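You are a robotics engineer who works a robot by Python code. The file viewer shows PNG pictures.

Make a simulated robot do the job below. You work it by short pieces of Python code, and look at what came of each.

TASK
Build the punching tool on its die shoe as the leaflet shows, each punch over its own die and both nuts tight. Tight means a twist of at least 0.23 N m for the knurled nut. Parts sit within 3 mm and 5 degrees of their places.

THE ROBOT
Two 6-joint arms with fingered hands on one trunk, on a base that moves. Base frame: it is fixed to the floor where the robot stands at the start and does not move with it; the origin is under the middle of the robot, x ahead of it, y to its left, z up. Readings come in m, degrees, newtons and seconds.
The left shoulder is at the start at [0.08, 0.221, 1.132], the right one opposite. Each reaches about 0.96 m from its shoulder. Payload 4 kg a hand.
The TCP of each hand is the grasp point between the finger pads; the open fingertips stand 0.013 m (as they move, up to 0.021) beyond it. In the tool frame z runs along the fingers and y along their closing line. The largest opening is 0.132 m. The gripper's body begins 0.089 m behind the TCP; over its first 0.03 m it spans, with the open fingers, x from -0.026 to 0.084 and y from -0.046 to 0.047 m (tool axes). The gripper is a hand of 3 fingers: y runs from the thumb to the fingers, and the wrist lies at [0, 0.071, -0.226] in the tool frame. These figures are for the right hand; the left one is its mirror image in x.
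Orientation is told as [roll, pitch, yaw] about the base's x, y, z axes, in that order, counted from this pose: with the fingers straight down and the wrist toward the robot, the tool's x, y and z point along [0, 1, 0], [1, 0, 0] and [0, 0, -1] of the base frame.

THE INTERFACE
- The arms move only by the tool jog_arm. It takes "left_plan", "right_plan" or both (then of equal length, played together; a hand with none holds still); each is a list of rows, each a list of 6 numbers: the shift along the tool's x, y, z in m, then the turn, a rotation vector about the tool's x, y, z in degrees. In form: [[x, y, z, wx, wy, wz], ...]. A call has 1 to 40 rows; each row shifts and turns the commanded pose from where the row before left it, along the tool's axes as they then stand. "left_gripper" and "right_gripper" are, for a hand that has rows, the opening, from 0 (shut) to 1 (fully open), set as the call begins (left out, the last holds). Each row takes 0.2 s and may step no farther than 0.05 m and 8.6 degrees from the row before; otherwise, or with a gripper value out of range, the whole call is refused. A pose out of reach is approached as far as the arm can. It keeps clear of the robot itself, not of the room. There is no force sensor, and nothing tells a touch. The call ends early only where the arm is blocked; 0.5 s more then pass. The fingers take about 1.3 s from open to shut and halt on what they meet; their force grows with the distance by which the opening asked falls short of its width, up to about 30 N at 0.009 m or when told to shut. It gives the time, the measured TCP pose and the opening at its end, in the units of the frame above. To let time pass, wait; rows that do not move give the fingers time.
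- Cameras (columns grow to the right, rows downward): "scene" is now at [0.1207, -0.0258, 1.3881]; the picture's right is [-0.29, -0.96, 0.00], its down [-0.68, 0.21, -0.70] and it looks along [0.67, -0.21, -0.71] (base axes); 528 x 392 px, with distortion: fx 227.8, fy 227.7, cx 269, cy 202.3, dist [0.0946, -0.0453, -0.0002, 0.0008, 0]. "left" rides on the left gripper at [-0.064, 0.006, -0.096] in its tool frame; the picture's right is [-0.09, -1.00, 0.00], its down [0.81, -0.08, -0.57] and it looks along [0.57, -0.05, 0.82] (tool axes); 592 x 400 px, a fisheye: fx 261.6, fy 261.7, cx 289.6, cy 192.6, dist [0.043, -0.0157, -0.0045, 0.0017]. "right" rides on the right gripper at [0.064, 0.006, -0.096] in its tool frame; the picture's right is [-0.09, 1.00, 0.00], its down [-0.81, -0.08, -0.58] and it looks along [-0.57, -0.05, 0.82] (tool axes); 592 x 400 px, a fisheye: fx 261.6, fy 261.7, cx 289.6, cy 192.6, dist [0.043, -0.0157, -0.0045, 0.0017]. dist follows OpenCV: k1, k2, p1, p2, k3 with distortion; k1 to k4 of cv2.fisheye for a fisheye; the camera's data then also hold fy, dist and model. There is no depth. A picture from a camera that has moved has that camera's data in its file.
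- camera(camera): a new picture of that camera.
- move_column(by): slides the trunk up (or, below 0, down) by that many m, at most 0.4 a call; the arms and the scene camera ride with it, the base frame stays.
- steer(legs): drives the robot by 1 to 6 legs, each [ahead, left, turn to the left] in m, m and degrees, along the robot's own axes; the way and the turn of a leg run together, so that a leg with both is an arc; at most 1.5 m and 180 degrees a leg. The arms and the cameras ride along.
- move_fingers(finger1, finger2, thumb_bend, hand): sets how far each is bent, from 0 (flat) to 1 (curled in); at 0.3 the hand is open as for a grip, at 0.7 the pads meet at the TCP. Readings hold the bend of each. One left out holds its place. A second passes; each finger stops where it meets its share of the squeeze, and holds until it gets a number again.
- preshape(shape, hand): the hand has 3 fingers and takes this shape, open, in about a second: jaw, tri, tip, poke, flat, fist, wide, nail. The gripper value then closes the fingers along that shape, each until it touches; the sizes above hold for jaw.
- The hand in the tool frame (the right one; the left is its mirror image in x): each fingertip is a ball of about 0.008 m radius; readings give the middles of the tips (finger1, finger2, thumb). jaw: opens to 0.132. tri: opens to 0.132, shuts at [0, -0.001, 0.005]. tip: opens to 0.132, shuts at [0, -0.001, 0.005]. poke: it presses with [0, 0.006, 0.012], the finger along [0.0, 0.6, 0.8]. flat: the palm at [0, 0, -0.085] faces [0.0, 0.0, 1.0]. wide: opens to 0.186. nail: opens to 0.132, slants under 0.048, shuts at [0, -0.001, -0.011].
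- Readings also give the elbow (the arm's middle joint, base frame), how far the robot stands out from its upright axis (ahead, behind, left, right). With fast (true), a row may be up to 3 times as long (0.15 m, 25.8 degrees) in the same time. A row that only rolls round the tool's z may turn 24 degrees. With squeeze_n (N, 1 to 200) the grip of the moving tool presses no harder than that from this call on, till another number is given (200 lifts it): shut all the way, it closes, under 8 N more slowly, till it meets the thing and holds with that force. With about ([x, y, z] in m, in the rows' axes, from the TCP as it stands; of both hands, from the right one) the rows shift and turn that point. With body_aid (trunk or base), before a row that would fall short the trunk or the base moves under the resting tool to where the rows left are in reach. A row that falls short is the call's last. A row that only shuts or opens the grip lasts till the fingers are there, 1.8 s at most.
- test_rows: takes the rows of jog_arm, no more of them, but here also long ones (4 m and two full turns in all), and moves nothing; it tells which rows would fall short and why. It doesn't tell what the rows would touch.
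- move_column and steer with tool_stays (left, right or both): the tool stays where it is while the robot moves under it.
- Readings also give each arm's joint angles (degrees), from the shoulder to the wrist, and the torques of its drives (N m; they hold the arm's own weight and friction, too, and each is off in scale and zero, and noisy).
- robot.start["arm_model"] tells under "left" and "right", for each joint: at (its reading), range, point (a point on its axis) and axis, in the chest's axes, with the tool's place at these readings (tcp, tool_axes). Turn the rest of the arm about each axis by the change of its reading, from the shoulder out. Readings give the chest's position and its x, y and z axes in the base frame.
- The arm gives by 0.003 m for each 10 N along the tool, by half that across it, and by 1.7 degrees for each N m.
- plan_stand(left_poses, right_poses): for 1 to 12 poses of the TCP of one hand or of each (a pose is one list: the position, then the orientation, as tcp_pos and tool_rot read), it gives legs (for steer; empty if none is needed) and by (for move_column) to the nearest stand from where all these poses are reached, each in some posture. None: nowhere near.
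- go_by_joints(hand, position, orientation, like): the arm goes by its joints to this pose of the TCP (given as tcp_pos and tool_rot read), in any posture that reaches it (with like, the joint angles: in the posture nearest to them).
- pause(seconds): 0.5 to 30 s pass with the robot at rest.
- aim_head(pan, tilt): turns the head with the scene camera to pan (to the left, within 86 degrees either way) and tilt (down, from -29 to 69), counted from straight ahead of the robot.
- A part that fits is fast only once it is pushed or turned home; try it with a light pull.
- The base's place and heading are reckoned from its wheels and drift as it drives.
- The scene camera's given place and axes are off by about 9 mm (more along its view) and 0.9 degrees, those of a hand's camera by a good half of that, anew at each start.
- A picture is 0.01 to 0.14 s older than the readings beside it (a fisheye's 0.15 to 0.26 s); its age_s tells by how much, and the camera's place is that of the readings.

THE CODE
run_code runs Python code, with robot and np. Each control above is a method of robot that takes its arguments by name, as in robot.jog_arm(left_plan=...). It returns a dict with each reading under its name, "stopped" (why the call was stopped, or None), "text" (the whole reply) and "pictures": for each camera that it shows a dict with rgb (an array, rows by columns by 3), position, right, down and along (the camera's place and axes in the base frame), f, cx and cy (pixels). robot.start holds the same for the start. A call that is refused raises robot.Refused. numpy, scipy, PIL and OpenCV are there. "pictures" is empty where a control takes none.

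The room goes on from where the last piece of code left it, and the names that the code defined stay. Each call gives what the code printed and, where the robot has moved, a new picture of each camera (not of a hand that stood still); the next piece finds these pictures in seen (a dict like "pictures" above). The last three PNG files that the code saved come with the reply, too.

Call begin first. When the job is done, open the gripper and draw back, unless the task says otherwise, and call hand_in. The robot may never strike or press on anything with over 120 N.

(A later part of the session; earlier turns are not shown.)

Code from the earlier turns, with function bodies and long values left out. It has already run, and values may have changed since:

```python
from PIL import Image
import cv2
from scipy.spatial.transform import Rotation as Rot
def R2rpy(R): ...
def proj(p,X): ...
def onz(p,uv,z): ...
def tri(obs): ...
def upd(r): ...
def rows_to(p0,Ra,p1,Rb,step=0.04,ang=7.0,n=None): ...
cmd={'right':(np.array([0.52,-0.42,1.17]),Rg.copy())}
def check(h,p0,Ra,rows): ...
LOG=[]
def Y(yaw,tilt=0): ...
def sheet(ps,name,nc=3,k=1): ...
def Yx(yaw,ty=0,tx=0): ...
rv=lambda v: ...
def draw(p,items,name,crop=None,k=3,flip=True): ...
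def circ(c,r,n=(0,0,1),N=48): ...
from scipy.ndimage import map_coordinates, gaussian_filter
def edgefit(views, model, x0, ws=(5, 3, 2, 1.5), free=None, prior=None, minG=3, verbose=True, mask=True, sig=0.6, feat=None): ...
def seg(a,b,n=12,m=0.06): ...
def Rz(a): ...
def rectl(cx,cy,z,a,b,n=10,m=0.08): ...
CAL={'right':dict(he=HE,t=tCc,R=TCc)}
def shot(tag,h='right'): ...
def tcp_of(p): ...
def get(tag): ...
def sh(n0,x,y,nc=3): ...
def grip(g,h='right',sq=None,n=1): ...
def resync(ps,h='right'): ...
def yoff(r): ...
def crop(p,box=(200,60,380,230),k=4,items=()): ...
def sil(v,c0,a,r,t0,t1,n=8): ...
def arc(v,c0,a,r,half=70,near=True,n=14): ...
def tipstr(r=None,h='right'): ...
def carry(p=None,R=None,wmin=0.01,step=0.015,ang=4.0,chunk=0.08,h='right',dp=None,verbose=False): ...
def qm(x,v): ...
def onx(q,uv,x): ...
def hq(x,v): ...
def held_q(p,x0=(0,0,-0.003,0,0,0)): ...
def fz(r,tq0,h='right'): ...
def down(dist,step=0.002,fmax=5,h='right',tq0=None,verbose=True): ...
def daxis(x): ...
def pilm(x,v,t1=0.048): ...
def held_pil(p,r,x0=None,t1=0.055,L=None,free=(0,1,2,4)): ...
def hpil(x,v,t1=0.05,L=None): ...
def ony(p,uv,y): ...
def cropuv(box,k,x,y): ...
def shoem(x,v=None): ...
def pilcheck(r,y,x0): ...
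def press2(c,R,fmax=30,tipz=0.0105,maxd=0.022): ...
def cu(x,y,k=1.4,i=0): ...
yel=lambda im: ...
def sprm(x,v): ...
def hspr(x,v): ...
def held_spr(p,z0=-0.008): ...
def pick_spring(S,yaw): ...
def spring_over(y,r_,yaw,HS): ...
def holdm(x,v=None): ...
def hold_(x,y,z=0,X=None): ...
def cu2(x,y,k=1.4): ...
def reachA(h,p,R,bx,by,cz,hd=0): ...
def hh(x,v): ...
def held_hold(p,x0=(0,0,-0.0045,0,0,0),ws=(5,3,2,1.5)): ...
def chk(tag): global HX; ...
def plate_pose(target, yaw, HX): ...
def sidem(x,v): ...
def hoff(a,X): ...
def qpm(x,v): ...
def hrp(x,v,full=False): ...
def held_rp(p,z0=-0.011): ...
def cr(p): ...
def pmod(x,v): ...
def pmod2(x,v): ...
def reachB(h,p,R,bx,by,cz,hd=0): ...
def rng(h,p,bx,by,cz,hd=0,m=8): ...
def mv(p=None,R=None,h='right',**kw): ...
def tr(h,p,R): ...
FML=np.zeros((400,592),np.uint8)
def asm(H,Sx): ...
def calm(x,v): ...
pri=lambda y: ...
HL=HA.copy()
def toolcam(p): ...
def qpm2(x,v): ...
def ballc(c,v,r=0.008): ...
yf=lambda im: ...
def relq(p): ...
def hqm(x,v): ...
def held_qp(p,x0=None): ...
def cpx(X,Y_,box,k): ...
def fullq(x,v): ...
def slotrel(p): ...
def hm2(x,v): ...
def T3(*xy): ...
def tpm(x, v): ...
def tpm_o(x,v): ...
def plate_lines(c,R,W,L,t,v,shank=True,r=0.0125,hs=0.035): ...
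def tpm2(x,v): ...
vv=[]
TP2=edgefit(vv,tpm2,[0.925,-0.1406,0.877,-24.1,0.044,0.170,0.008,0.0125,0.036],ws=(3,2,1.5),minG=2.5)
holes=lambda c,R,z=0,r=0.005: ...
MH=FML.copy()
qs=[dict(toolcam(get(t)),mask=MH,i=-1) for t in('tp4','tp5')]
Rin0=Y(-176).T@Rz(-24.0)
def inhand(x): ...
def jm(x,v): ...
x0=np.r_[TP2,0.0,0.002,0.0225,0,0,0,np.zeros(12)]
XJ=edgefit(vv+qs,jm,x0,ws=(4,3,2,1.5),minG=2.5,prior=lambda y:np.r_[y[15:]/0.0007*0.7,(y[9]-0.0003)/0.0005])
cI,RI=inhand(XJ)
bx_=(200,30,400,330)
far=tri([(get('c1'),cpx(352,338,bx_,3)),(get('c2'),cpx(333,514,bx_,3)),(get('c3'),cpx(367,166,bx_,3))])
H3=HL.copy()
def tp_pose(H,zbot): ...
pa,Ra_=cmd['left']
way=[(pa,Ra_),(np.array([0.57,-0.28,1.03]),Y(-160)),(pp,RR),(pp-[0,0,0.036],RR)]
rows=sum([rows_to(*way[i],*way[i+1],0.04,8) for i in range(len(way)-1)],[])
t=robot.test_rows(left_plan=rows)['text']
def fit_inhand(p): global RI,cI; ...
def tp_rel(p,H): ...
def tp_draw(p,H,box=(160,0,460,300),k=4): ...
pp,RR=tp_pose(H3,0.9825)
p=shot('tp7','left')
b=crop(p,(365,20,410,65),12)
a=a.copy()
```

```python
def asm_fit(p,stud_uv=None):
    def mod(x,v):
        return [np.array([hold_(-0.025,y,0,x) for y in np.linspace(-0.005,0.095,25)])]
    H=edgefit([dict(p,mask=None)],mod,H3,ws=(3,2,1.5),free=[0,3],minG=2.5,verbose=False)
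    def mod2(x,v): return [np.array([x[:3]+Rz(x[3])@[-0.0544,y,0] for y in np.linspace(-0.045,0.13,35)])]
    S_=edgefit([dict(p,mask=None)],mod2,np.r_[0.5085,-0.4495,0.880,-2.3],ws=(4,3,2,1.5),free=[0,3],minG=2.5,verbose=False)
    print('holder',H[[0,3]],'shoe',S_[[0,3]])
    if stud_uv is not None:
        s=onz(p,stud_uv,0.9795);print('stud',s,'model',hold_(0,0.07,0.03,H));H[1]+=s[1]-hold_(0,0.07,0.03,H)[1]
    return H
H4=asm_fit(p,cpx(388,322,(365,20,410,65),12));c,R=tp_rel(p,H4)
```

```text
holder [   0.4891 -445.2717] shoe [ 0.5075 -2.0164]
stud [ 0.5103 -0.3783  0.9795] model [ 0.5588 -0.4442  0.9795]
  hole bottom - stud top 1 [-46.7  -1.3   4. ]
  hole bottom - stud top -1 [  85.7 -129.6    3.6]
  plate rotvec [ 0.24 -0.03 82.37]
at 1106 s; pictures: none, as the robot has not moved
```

```python
def edge_off(p,X,xoff,ys,z=0,w=0.004):
    g=gaussian_filter(p['rgb'].astype(float).mean(2),0.5);out=[]
    ss=np.linspace(-w,w,81)
    for y in ys:
        I=0
        for dy in(-0.003,-0.001,0.001,0.003):
            uv=proj(p,np.array([hold_(xoff+s,y+dy,z,X) for s in ss]));I=I+map_coordinates(g,[uv[:,1],uv[:,0]],order=1)
        G=np.abs(I[6:]-I[:-6]);out.append(ss[3:-3][G.argmax()]*1000)
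    out=np.array(out);k=np.polyfit(ys,out,1);print('offs',out.round(1),'at0',k[1].round(2),'dyaw',round(-np.degrees(k[0]/1000),2));return k
edge_off(p,H3,-0.025,np.arange(0.0,0.095,0.012),w=0.003)
SHn=np.r_[0.5085,-0.4495,0.880,-2.3];edge_off(p,SHn,-0.0544,np.arange(-0.04,0.13,0.02))
edge_off(get('tp6'),H3,-0.025,np.arange(0.0,0.095,0.012),w=0.003);edge_off(get('tp6'),SHn,-0.0544,np.arange(-0.04,0.13,0.02))
for t in('c1','c3'):
    edge_off(get(t),H3,-0.025,np.arange(-0.12,0.06,0.02),w=0.003);edge_off(get(t),H3,0.025,np.arange(-0.12,0.06,0.02),w=0.003);edge_off(get(t),SHn,-0.0544,np.arange(-0.12,0.06,0.02))
```

```text
offs [-1.9 -2.  -2.  -2.  -2.1 -2.  -2.   2. ] at0 -2.64 dyaw -1.55
offs [-1.1 -0.9 -1.1 -1.3 -1.2 -1.3 -3.7 -3.7 -3.7] at0 -1.2 dyaw 1.15
offs [-0.7 -0.7 -0.8 -0.7 -0.7 -0.7 -0.7  1.5] at0 -1.1 dyaw -0.89
offs [ 0.3 -0.1  0.  -0.2 -0.4 -0.6 -3.7 -3.7 -3.7] at0 -0.19 dyaw 1.65
offs [ 0.2 -0.4 -0.6 -0.4 -0.4 -0.3 -0.4 -0.4 -0.4] at0 -0.41 dyaw 0.09
offs [ 0.5  0.5  0.5  0.3  0.2  0.2  0.   0.  -0.1] at0 0.05 dyaw 0.23
offs [-0.2  0.5 -0.6  0.5 -0.7  0.  -0.6 -0.6  0. ] at0 -0.29 dyaw 0.14
offs [1.5 0.9 0.8 0.7 0.9 0.5 0.6 0.5 0.2] at0 0.48 dyaw 0.34
offs [1.2 1.3 1.1 1.2 1.  1.1 0.9 0.8 0.8] at0 0.91 dyaw 0.18
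offs [1.2 0.2 0.7 0.5 0.6 0.8 1.7 0.6 1. ] at0 0.9 dyaw -0.13
at 1106 s; pictures: none, as the robot has not moved
```

```python
mv(cmd['left'][0]+[-0.0013,0.0014,-0.002],Rz(0.4)@cmd['left'][1],h='left',step=0.002)
p=shot('tp8','left');a=crop(p,(365,20,410,65),12);edge_off(p,H3,-0.025,np.arange(0.0,0.075,0.012),w=0.004);tp_rel(p,H3)
ok,tq=down(0.006,0.001,fmax=3.5,h='left')
p=shot('tp9','left');b=crop(p,(365,20,410,65),12);fit_inhand(p);tp_rel(p,H3)
Image.fromarray(np.hstack([a,b])).save('a.png')
```

```text
at [ 0.5087 -0.4481  1.0113] [  -0.5   -0.9 -151.8] err mm [-0.8  0.7  1.3] deg [ 0.1  0.1 -0.3] w 0.0168 q [-70.0, 10.0, 90.0, -40.0, -103.0, -90.0] cz 1.5832
offs [-2.1 -2.3 -2.3 -2.3 -2.3 -2.3 -2.2] at0 -2.22 dyaw 0.05
  hole bottom - stud top 1 [-1.9  0.9  1.3]
  hole bottom - stud top -1 [-1.8  0.9  1.1]
  plate rotvec [0.09 0.13 0.06]
  down [(1.009, 1.4, 0.5), (1.008, 2.2, -0.7), (1.007, 1.1, 0.4), (1.006, 2.7, 1.6), (1.005, 3.3, 2.0), (1.004, 2.4, 0.5)] t1111.4 w16.8 [[-11.8, 16.2, 4.3], [11.8, 16.2, 3.5], [0.2, -14.5, 3.0]]
tp9 inhand d [-0.06 -0.03 -0.04] [-0.03 -0.   -0.05]
  hole bottom - stud top 1 [-1.9  1.3 -3.1]
  hole bottom - stud top -1 [-1.7  1.2 -3.4]
  plate rotvec [0.11 0.15 0.11]
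at 1112 s; pictures: scene, left, a.png
```

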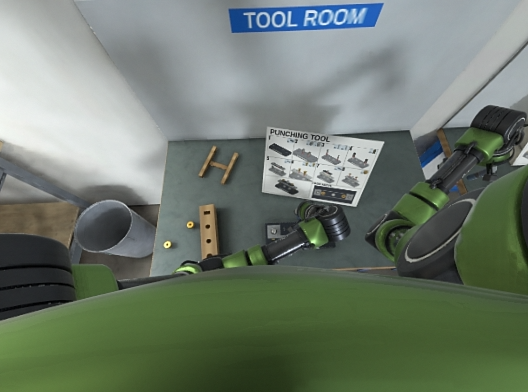

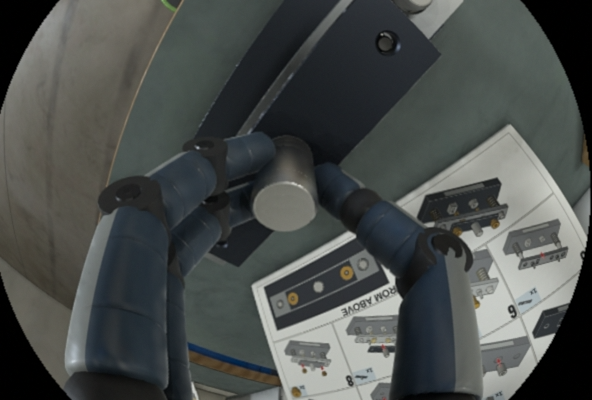

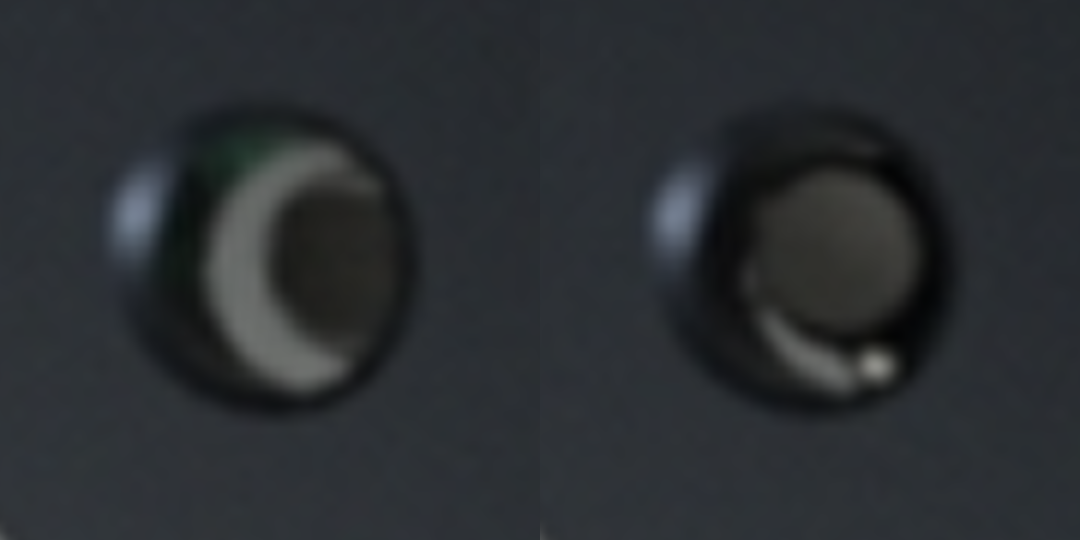

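```python
ok,tq=down(0.021,0.0015,fmax=6,h='left',tq0=tq)
p=shot('tp10','left');fit_inhand(p)
Image.fromarray(np.ascontiguousarray(tp_draw(p,H3))).save('a.png')
```

```text
down [(1.0025, 1.0, 0.2), (1.001, 1.9, 2.1), (0.9995, 3.2, 2.0), (0.998, 2.5, 0.4), (0.9965, 2.3, 1.7), (0.995, 2.0, 2.2), (0.9935, 1.4, 0.3), (0.992, 2.6, 1.2), (0.9905, 1.6, 2.9), (0.989, 1.5, 1.6), (0.9875, 1.7, 0.7), (0.986, 2.9, 3.7), (0.9845, 3.5, 7.5)] t1118.3 w17.0 [[-11.8, 16.2, 4.3], [12.0, 14.5, 4.3], [0.2, -14.5, 3.0]]
tp10 inhand d [ 0.27 -0.23 -0.24] [-0.01  0.01  0.04]
  hole bottom - stud top 1 [ -1.8   0.4 -21.1]
  hole bottom - stud top -1 [ -1.5   0.4 -21.2]
  plate rotvec [0.06 0.15 0.11]
at 1119 s; pictures: scene, left, a.png
```

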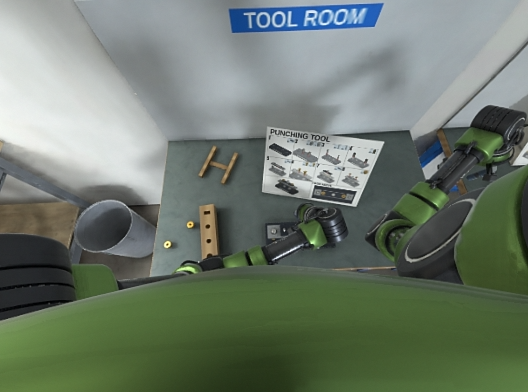

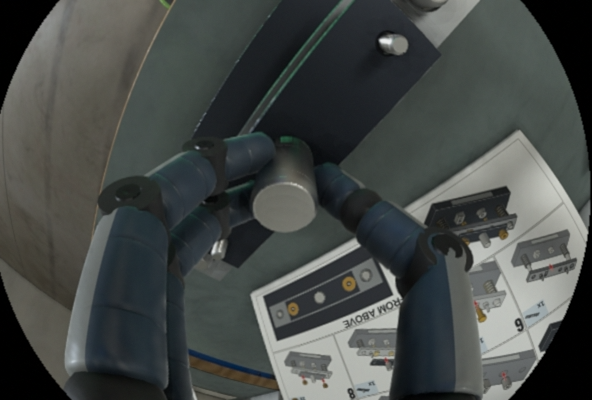

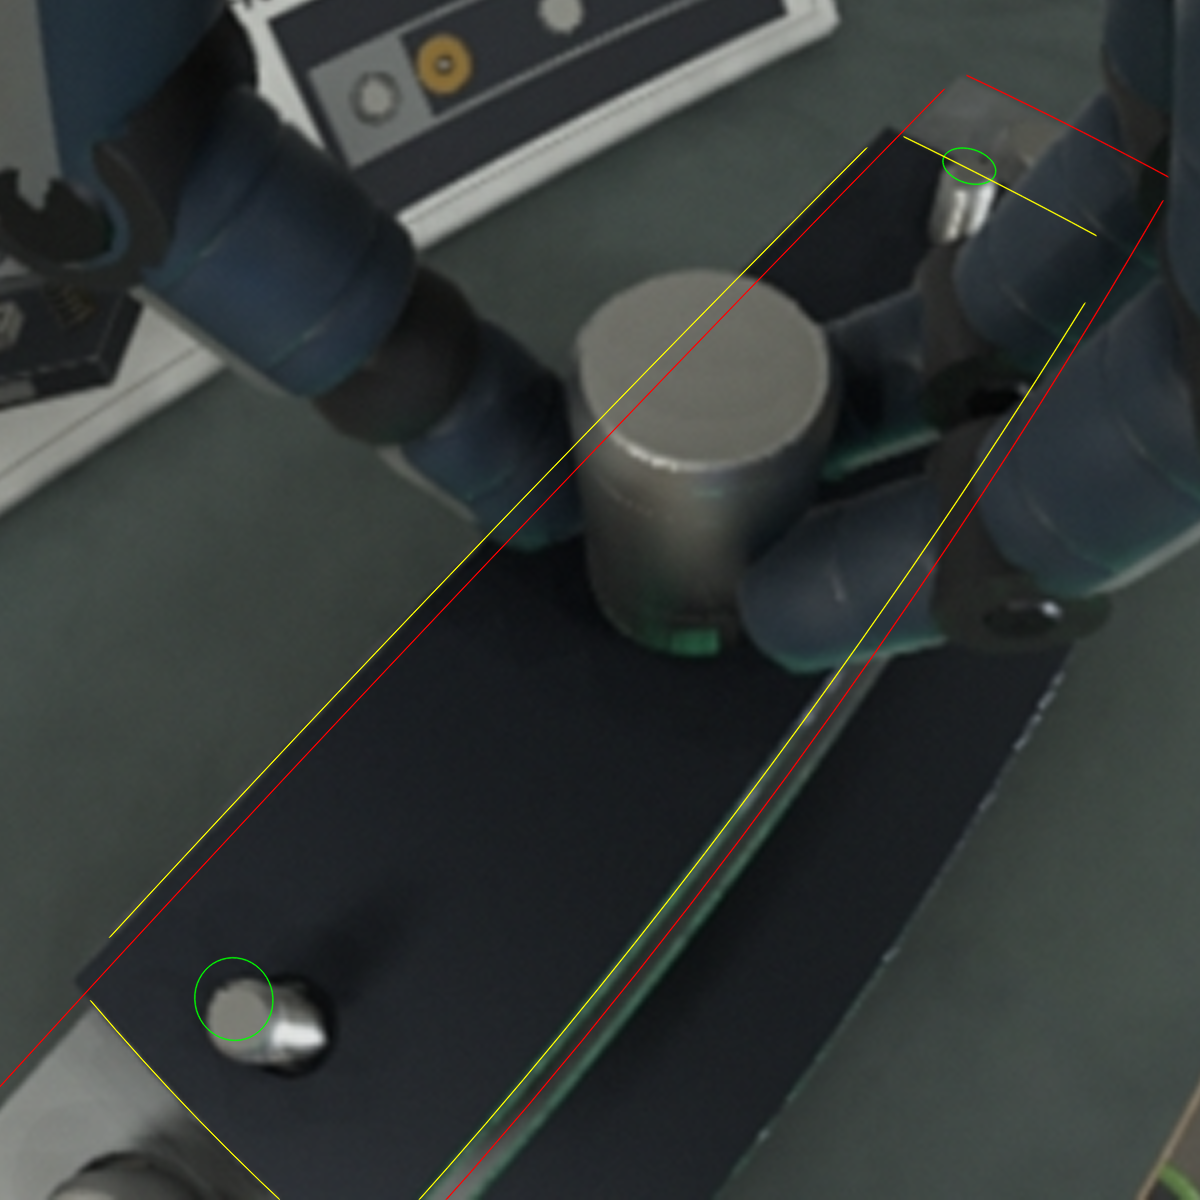

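```python
mv(dp=[0,0,0.001],h='left',quiet=True)
r=grip(0.33,'left',sq=25,n=2);print(tipstr(h='left'))
mv([0.509,-0.449,1.03],Y(-160),h='left',step=0.008,quiet=True)
mv([0.509,-0.41,1.05],Y(-182.4),h='left',step=0.02,g=1.0,quiet=True);n0=len(LOG);shot('d1','left')
mv([0.509,-0.50,1.04],Yx(-182.4,10),h='left',step=0.02,quiet=True);shot('d2','left')
mv([0.509,-0.37,1.04],Yx(-200,0),h='left',step=0.02,quiet=True);shot('d3','left')
sheet(LOG[n0:],'a.png',3,1)
mv([0.58,-0.15,1.04],Y(-150),h='left',step=0.03,quiet=True)
n1=len(LOG)
for p_,R_ in [([0.596,0.003,0.95],Y(-120)),([0.596,0.003,0.92],Y(-86)),([0.54,0.06,0.93],Y(-70)),([0.519,0.091,0.90],Y(-86))]:
    t=tr('left',p_,R_)
    if 'every' not in t: print(t);continue
    mv(p_,R_,h='left',step=0.02,g=0.6);shot('nut','left')
sheet(LOG[n1:],'b.png',2,1.4)
```

```text
t1120.6 w44.2 [[-12.0, 29.5, 5.0], [11.8, 30.0, 5.8], [0.2, -30.9, 4.5]]
at [0.598  0.0031 0.9489] [  -0.2    0.1 -120.4] err mm [ 2.   0.1 -1.1] deg [ 0.2  0.1 -0.4] w 0.0795 q [1.0, -18.0, 107.0, -36.0, -70.0, -115.0] cz 1.5829
at [0.5983 0.0046 0.9197] [  0.    0.  -86.4] err mm [ 2.3  1.6 -0.3] deg [ 0.   0.  -0.4] w 0.0795 q [-1.0, -11.0, 97.0, -40.0, -90.0, -84.0] cz 1.5831
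at [0.5413 0.061  0.9304] [ -0.1  -0.1 -70.4] err mm [1.3 1.  0.4] deg [-0.1  0.1 -0.4] w 0.0795 q [12.0, -16.0, 103.0, -40.0, -92.0, -83.0] cz 1.5819
at [0.5211 0.0922 0.9003] [ -0.2   0.  -86.4] err mm [2.1 1.2 0.3] deg [-0.   0.2 -0.4] w 0.0795 q [20.0, -19.0, 100.0, -40.0, -72.0, -97.0] cz 1.5819
at 1140 s; pictures: scene, left, a.png, b.png
```

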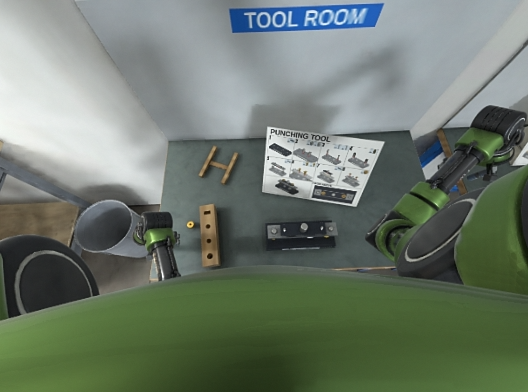

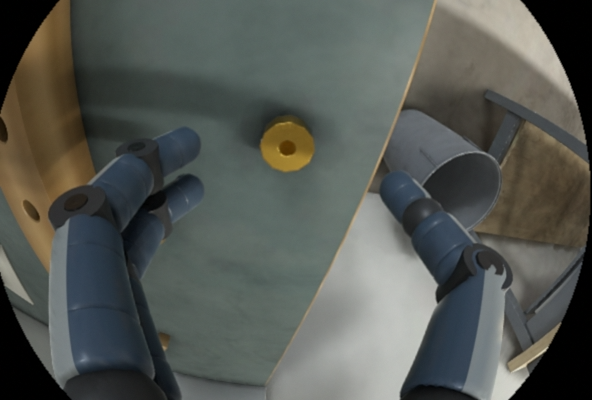

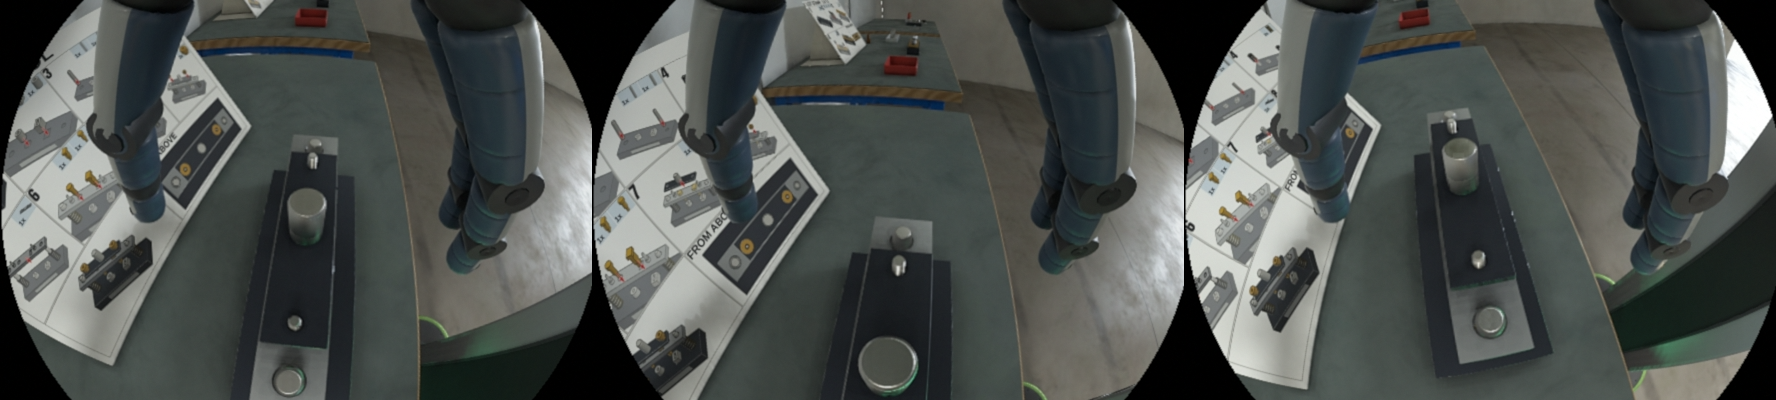

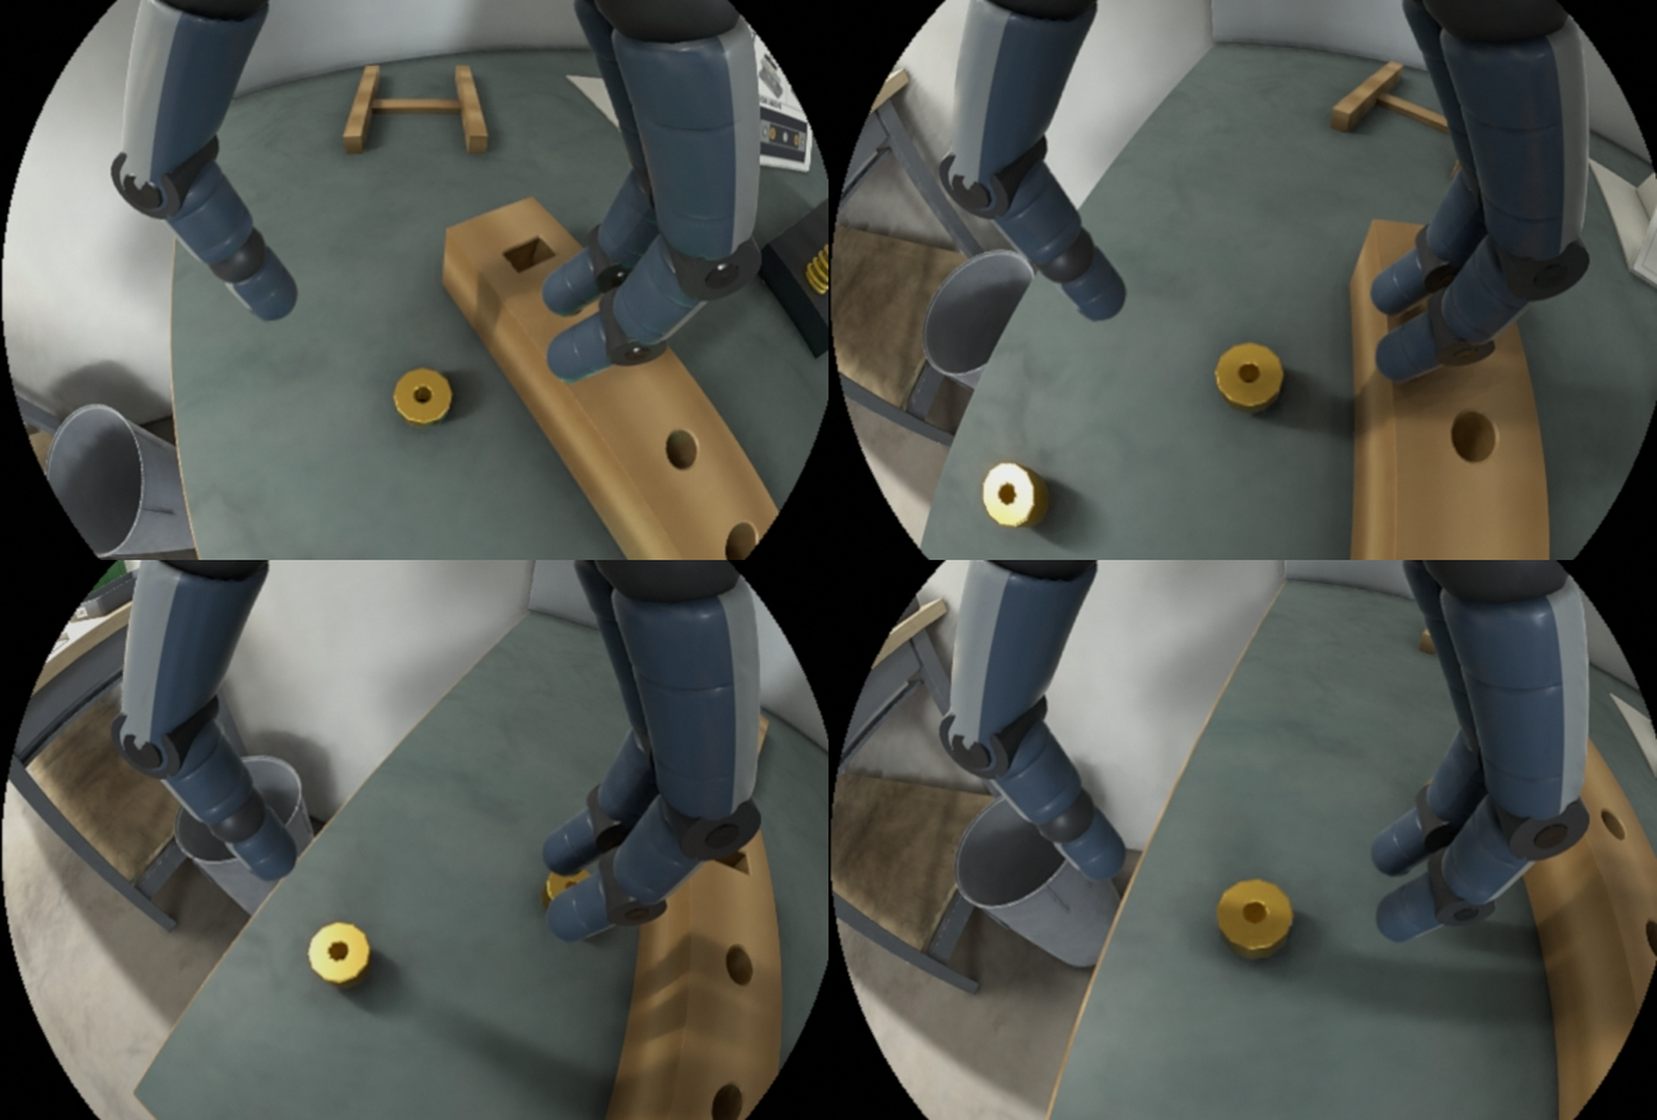

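```python
def sh2(n,x,y,k=1.4): return sh(n,int(round(x/k)),int(round(y/k)),2)
N2=tri([sh2(n1,1007,494),sh2(n1,339,950),sh2(n1,1254,912)]);N1=tri([sh2(n1,423,394),sh2(n1,1248,372)]);print(N1,N2)
sL=tri([sh(n0,294,323),sh(n0,1478,257)]);sR=tri([sh(n0,312,156),sh(n0,898,261),sh(n0,1451,117)]);print(sL,sR)
resync(LOG[n1:],'left')
p_,R_=np.array([0.50,0.085,0.895]),Yx(-86,32);print(R_@CAL['left']['t']+p_,tr('left',p_,R_))
if 'every' in tr('left',p_,R_):
    mv(p_,R_,h='left',step=0.01);v=shot('nutside','left')
    uv=proj(v,N2[0]).astype(int);Image.fromarray(np.ascontiguousarray(crop(v,(uv[0]-50,uv[1]-55,uv[0]+50,uv[1]+35),10,[(circ(N2[0]-[0,0,z],0.014),c) for z,c in[(0,(255,0,0))]]+[(circ(np.r_[N2[0][:2],0.85],0.008),(0,255,0))]))).save('a.png')
```

```text
(array([0.5934, 0.0037, 0.8742]), [1.2, 1.4]) (array([0.5189, 0.0892, 0.8702]), [0.6, 1.0, 0.6])
(array([ 0.5114, -0.3774,  0.9825]), [1.3, 1.2]) (array([ 0.506 , -0.5105,  0.9894]), [2.1, 1.2, 1.4])
resync [ 1.5 -0.2  0.4] [ 0.09  0.07 -0.37]
[0.4038 0.0725 0.9405] left hand would fall short: row 2, 3, 4, 5 (row 2: the arm would meet the robot's body; short by 0.002 m and 3.0 degrees; no clear posture reaches the last pose from here; it does with the base 0.1 m ahead and 0.0 to the
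at 1140 s; pictures: scene
```

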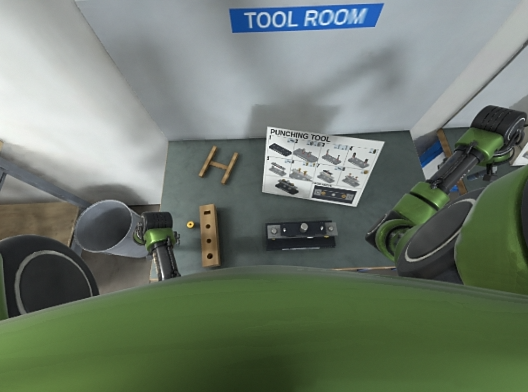

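```python
def nutm(x,v): return [circ(x[:3],x[3],N=24),circ(x[:3],x[4],N=12)]
vsn=LOG[n1:n1+4]
NB=edgefit([dict(v,mask=None) for v in vsn[1:]],lambda x,v:[arc(v,x[:3],np.array([0,0,1.]),x[3],100,near=False,n=24),circ(x[:3],x[4],N=12)],np.r_[N2[0],0.014,0.004],ws=(3,2,1.5));print(NB)
NA=edgefit([dict(v,mask=None) for v in vsn[:2]],lambda x,v:[arc(v,x[:3],np.array([0,0,1.]),x[3],100,near=False,n=24),circ(x[:3],x[4],N=12)],np.r_[N1[0][:2],NB[2:]],ws=(3,2,1.5),free=[0,1]);print(NA)
ims=[]
for v,N in [(get('rpA'),NB),(vsn[1],NB),(vsn[3],NB),(get('qp3'),NA),(get('u0'),NB),(get('qp7'),NB)]:
    uv=proj(v,N[:3]).astype(int)
    it=[(circ(N[:3],N[3],N=24),(255,0,0)),(circ(np.r_[N[:2],0.85],0.008),(0,255,0)),(arc(v,N[:3]-[0,0,0.012],np.array([0,0,1.]),N[3],80),(0,128,255))]
    im=draw(v,it,None,(uv[0]-35,uv[1]-40,uv[0]+35,uv[1]+30),8);ims.append(cv2.resize(np.ascontiguousarray(im),(560,560)))
Image.fromarray(np.vstack([np.hstack(ims[:3]),np.hstack(ims[3:])])).save('a.png')
```

```text
edgefit n 106 med|r| 0.31
[0.5191 0.0896 0.8695 0.0134 0.0044]
edgefit n 68 med|r| 0.37
[0.5948 0.0036 0.8695 0.0134 0.0044]
at 1140 s; pictures: a.png
```

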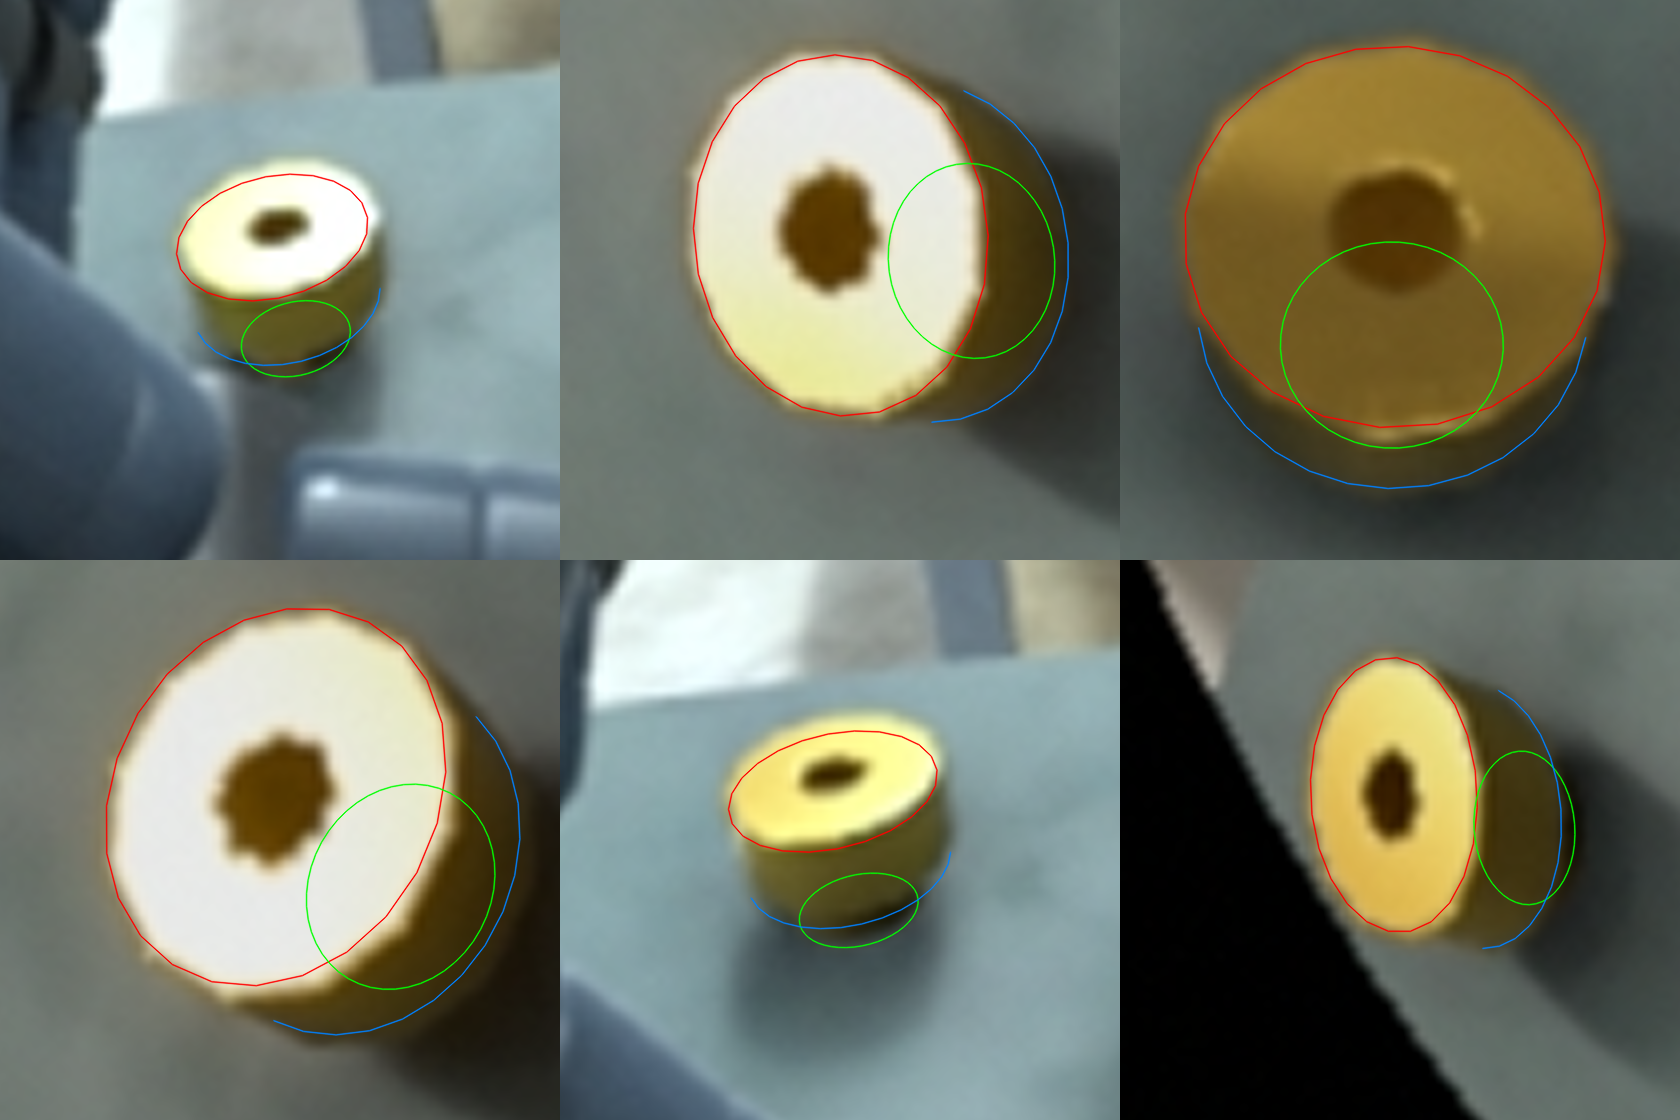

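```python
vd=[dict(get(t),mask=FML,i=i) for i,t in enumerate(('d1','d2','d3'))]
def asm2(x,v):
    d=x[12+3*v['i']:15+3*v['i']];c=x[:3]+d;R=Rz(x[3])
    ls=[l@R.T+c for l in [seg([-0.0217,-0.0852,0],[0.0217,-0.0852,0],8,0.1),seg([-0.0217,0.0852,0],[0.0217,0.0852,0],8,0.1)]]
    a=np.array([0,0,-1.]);top=c+[0,0,0.0373];ls+=sil(v,top,a,0.0127,0.004,0.03,8)+[arc(v,top+a*0.0005,a,0.0127,80,near=False)]
    Hc=np.r_[x[4:7]]+d;Rh=Rz(x[3])
    ls+=[l@Rh.T+Hc for l in [seg([-0.025,s*0.1321,0],[0.025,s*0.1321,0],8,0.1) for s in(1,-1)]+[seg([t*0.025,s*0.10,0],[t*0.025,s*0.13,0],6,0.0) for s in(1,-1) for t in (1,-1)]]
    for s,o in((1,x[7:9]),(-1,x[9:11])):
        b=c+R@[o[0],s*0.07+o[1],x[11]];ls+=[arc(v,b+a*0.0008,a,0.0039,80,near=False,n=8)]+sil(v,b,a,0.004,0.002,0.011,4)
    return ls
x0=np.r_[0.5085,-0.4495,0.9665,-2.4,0.5085,-0.4495,0.9485,0,0,0,0,0.012,np.zeros(9)]
AS=edgefit(vd,asm2,x0,ws=(4,3,2,1.5),minG=2,prior=lambda y:y[12:]/0.0007*0.7);print(AS[:7],(AS[7:]*1000).round(1))
ims=[]
for v,s in [(vd[0],1),(vd[2],1),(vd[0],-1),(vd[1],-1)]:
    uv=proj(v,AS[:3]+Rz(AS[3])@[0,s*0.07,0]).astype(int);ims.append(crop(v,(uv[0]-40,uv[1]-40,uv[0]+40,uv[1]+40),7,[(l,(255,0,0)) for l in asm2(AS,v)]))
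Image.fromarray(np.vstack([np.hstack(ims[:2]),np.hstack(ims[2:])])).save('a.png')
```

```text
edgefit n 289 med|r| 0.18
[ 0.5076 -0.4498  0.9673 -2.1782  0.5082 -0.4486  0.9508] [ 0.4  1.2  0.5  0.7 12.6  0.   0.  -0.  -0.1  0.1 -0.6  0.9 -1.3  0.3]
at 1140 s; pictures: a.png
```

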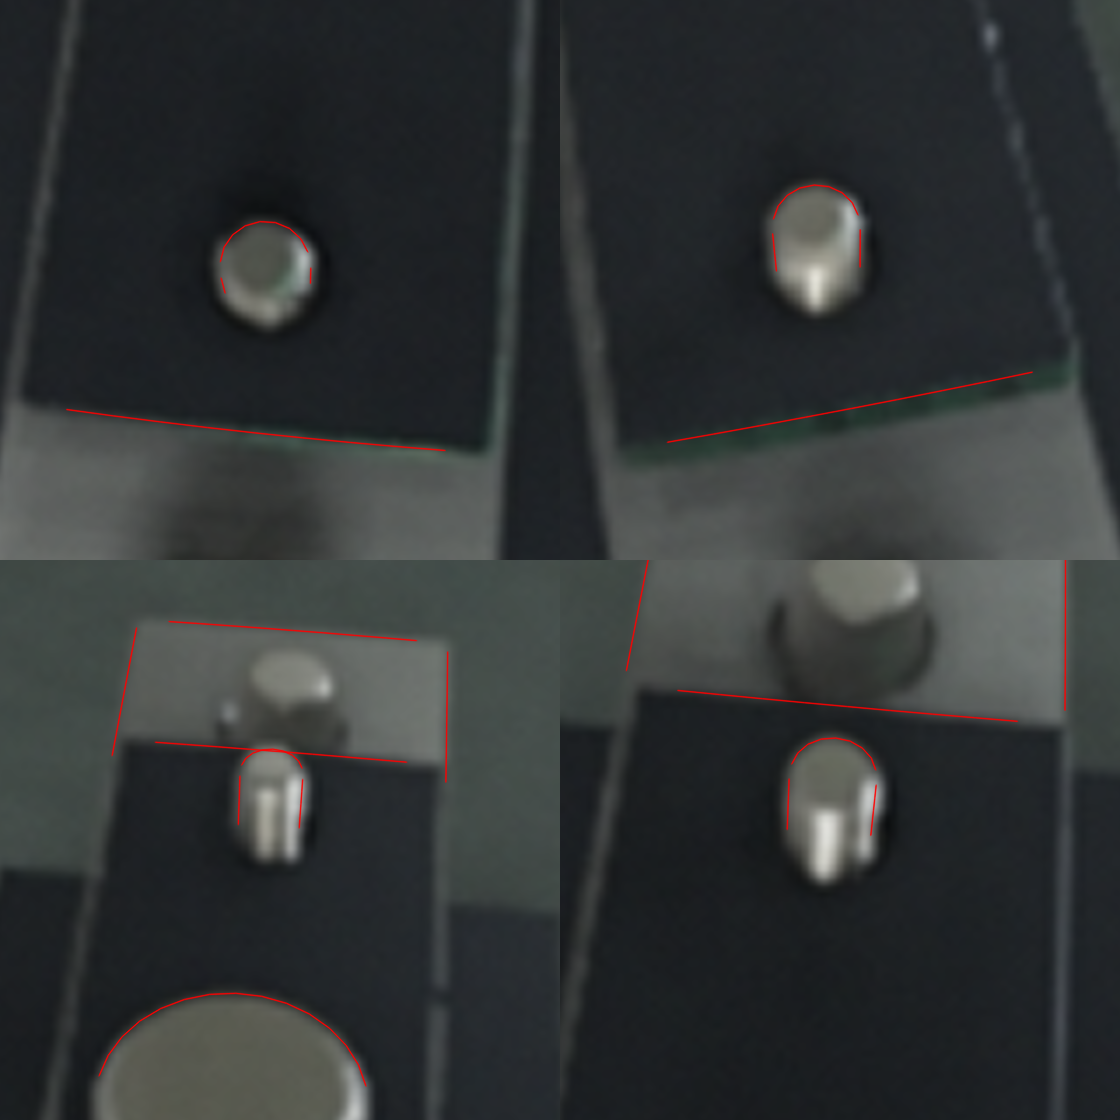

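```python
STL=AS[:3]+Rz(AS[3])@[AS[7],0.07+AS[8],AS[11]];STR=AS[:3]+Rz(AS[3])@[AS[9],-0.07+AS[10],AS[11]];print(STL,STR)
cn=np.array([0.0,yoff(0.0138),0])
def nut_tool(p,z0,free=(0,1)):
    q=toolcam(p);q['mask']=None;a=np.array([0,0,1.])
    x=edgefit([q],lambda x,v:[arc(v,x[:3],a,0.0136,45,near=False,n=16),arc(v,x[:3],a,0.0136,40,n=12),circ(x[:3],0.0043,N=16)],z0,ws=(4,3,2,1.5),free=list(free),verbose=False)
    print(p['tag'],'nut top in tool',(x*1000).round(1),tipstr(h=p['h']));return x,q
def nut_over(N,yaw):
    R=Y(yaw);pg=np.r_[N[:2],0.868]-R@cn
    mv(pg+[0,0,0.03],R,h='left',g=0.35,step=0.012,quiet=True);mv(pg+[0,0,0.004],R,h='left',step=0.007)
    p=shot('n1','left');pt,Rt=tcp_of(p);x,q=nut_tool(p,Rt.T@(N[:3]-pt),(0,1,2))
    return p,x,q
p,x,q=nut_over(NB,-95)
draw(q,[(circ(x,0.0136),(255,0,0)),(circ(x,0.0043),(255,0,0))],'a.png',(200,100,390,250),6)
```

```text
[ 0.5107 -0.3787  0.9799] [ 0.5055 -0.5191  0.9799]
at [0.5189 0.0917 0.872 ] [  0.3  -0.2 -94.7] err mm [-0.3  0.9  0. ] deg [-0.2 -0.3  0.3] w 0.0459 q [22.0, -20.0, 96.0, -40.0, -62.0, -102.0] cz 1.5819
n1 nut top in tool [-0.9  1.5  0.7] t1142.9 w45.9 [[-12.1, 31.7, 5.4], [11.9, 30.9, 4.8], [0.2, -31.4, 3.8]]
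at 1143 s; pictures: scene, left, a.png
```

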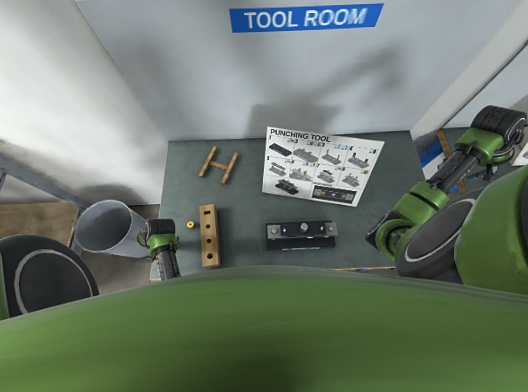

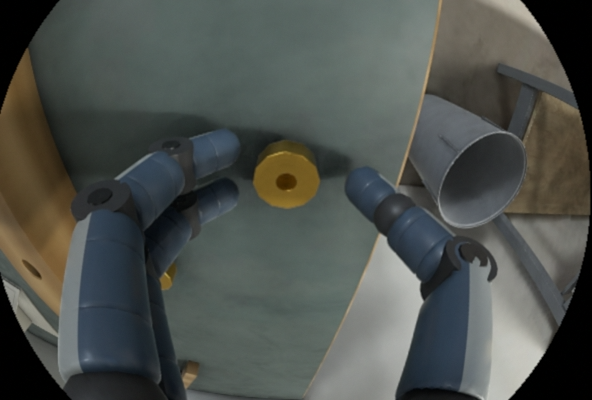

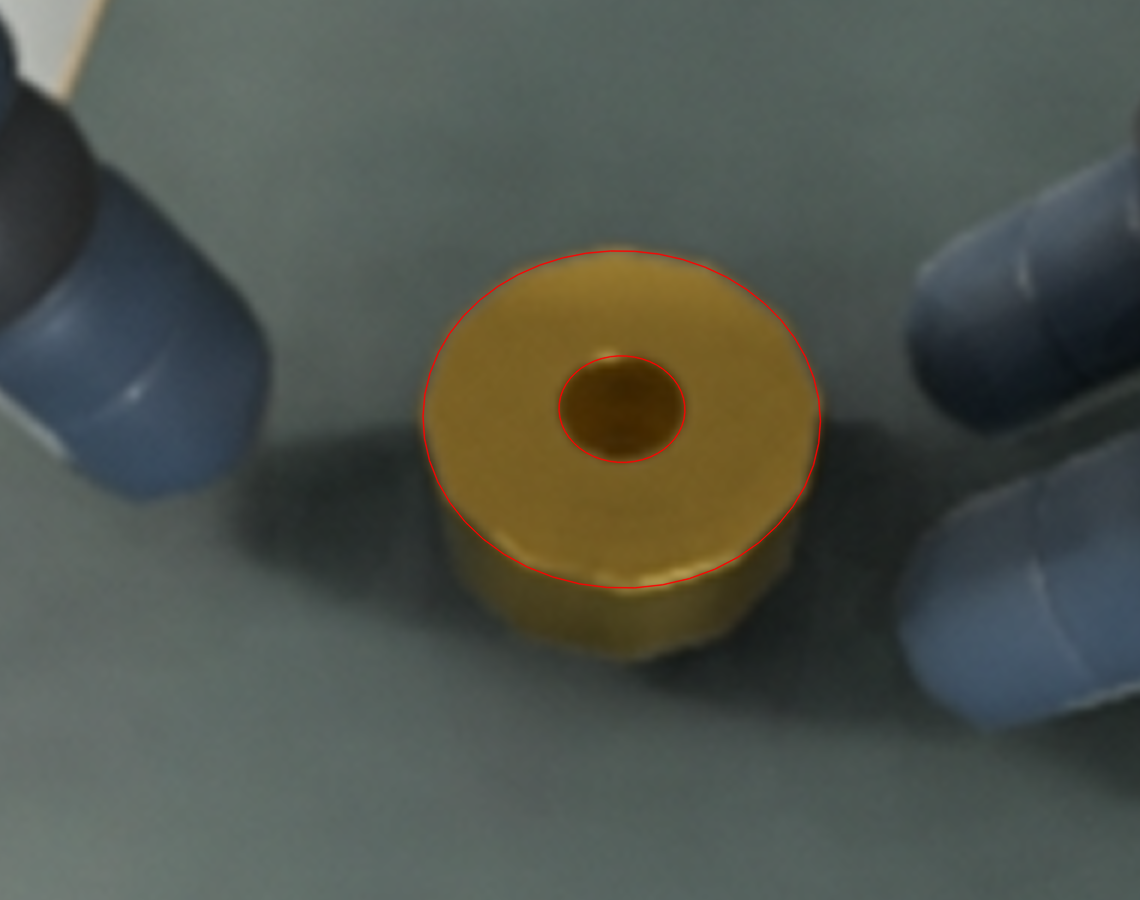

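```python
ok,tq=down(0.004,0.002,fmax=3,h='left')
p=shot('n2','left');x,q=nut_tool(p,[0,0.0012,-0.002]);a=crop(q,(220,110,370,240),4)
r=grip(0,'left',sq=12,n=3);print(tipstr(h='left'))
mv(dp=[0,0,0.02],h='left',step=0.005)
p=shot('n3','left');x,q=nut_tool(p,[0,0.0012,-0.002]);b=crop(q,(220,110,370,240),4,[(circ(x,0.0138),(255,0,0)),(circ(x+[0,0,0.0135],0.0138),(0,255,0))])
upd(robot.pause(seconds=3));p=shot('n4','left');x,q=nut_tool(p,[0,0.0012,-0.002]);c=crop(q,(220,110,370,240),4)
Image.fromarray(np.hstack([a,b,c])).save('a.png')
```

```text
down [(0.87, -0.1, -1.1), (0.868, -0.5, -2.1)] t1144.7 w45.9 [[-12.1, 31.7, 5.4], [11.9, 30.9, 4.8], [0.2, -31.4, 3.8]]
n2 nut top in tool [ 0.3  1.3 -2. ] t1145.2 w45.9 [[-12.1, 31.7, 5.4], [11.9, 30.9, 4.8], [0.2, -31.4, 3.8]]
t1146.8 w20.7 [[-11.5, 19.0, 4.9], [12.2, 18.2, 5.2], [-0.6, -18.0, 4.4]]
at [0.5182 0.0922 0.8882] [  0.3  -0.1 -94.7] err mm [-1.   1.4  0.2] deg [-0.1 -0.3  0.3] w 0.0207 q [22.0, -20.0, 99.0, -39.0, -64.0, -103.0] cz 1.5819
n3 nut top in tool [ 0.6  1.2 -2. ] t1148.7 w19.8 [[-12.0, 18.5, 6.1], [11.7, 16.3, 4.7], [-0.8, -16.1, 2.7]]
n4 nut top in tool [ 0.7  1.1 -2. ] t1152.2 w20.6 [[-12.0, 18.5, 6.1], [11.7, 16.3, 4.7], [-0.8, -16.1, 2.7]]
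at 1152 s; pictures: scene, left, a.png
```

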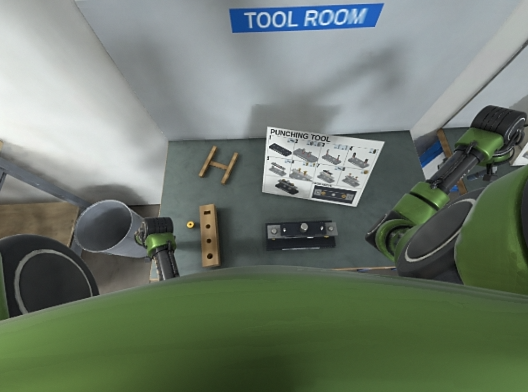

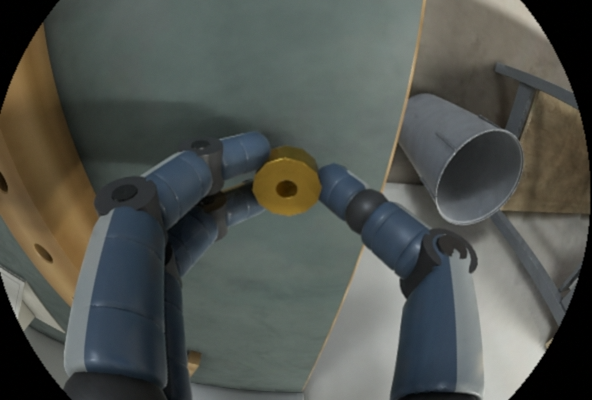

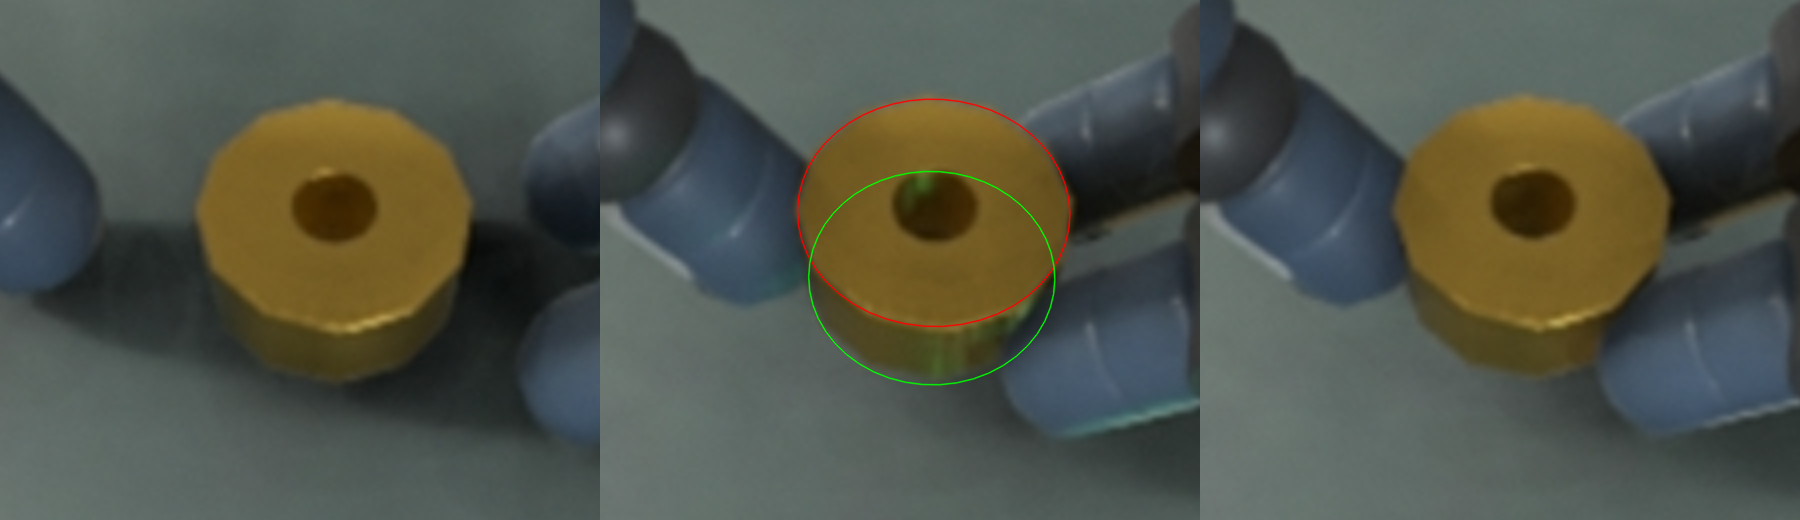

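```python
NH=np.array([0.0004,0.0011,0.018])  # nut bottom centre in tool frame
carry([0.53,0.06,0.97],Y(-105),h='left',wmin=0.016,step=0.012,ang=3,chunk=0.1)
carry([0.53,-0.25,1.01],Y(-160),h='left',wmin=0.016,step=0.012,ang=3,chunk=0.16)
RN=Y(-160)
carry(STL+[0,0,0.012]-RN@NH,RN,h='left',wmin=0.016,step=0.010,chunk=0.16)
p=shot('n5','left');x,q=nut_tool(p,[0,0.0012,-0.002])
def studl(v,S_): a=np.array([0,0,-1.]);return [circ(S_,0.0035,N=16),arc(v,S_+a*0.0126,a,0.004,90)]+sil(v,S_,a,0.004,0.001,0.0126,3)
def platel(A): return [l@Rz(A[3]).T+A[:3] for l in rectl(0,0,0,0.0433,0.1704,12,0.0)]
draw(p,[(l,(255,0,0)) for l in studl(p,STL)+platel(AS)],'a.png',(190,40,400,260),5)
```

```text
at [0.5299 0.0606 0.9689] [   0.     0.  -104.8] err mm [-0.1  0.6 -1.1] deg [0.  0.  0.2] w 0.0206 q [15.0, -24.0, 116.0, -36.0, -72.0, -114.0] cz 1.5819
   t1154.6 w20.6 [[-12.0, 18.5, 6.1], [11.7, 16.3, 4.7], [-0.8, -16.1, 2.7]]
at [ 0.531  -0.2498  1.0117] [   0.2   -0.1 -159.8] err mm [1.  0.2 1.7] deg [-0.2  0.   0.2] w 0.0204 q [-51.0, -18.0, 118.0, -38.0, -86.0, -111.0] cz 1.5825
   t1161.5 w20.4 [[-12.0, 18.5, 6.1], [11.7, 16.3, 4.7], [-0.8, -16.1, 2.7]]
at [ 0.5123 -0.3785  1.012 ] [   0.3   -0.1 -159.8] err mm [ 0.7 -0.5  2.1] deg [-0.3 -0.   0.2] w 0.0187 q [-66.0, -2.0, 104.0, -40.0, -96.0, -100.0] cz 1.584
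   t1164.8 w18.7 [[-11.4, 16.2, 4.3], [12.5, 16.3, 5.0], [-0.3, -17.8, 4.1]]
n5 nut top in tool [ 0.3  0.2 -2. ] t1165.3 w18.7 [[-11.4, 16.2, 4.3], [12.5, 16.3, 5.0], [-0.3, -17.8, 4.1]]
at 1165 s; pictures: scene, left, a.png
```

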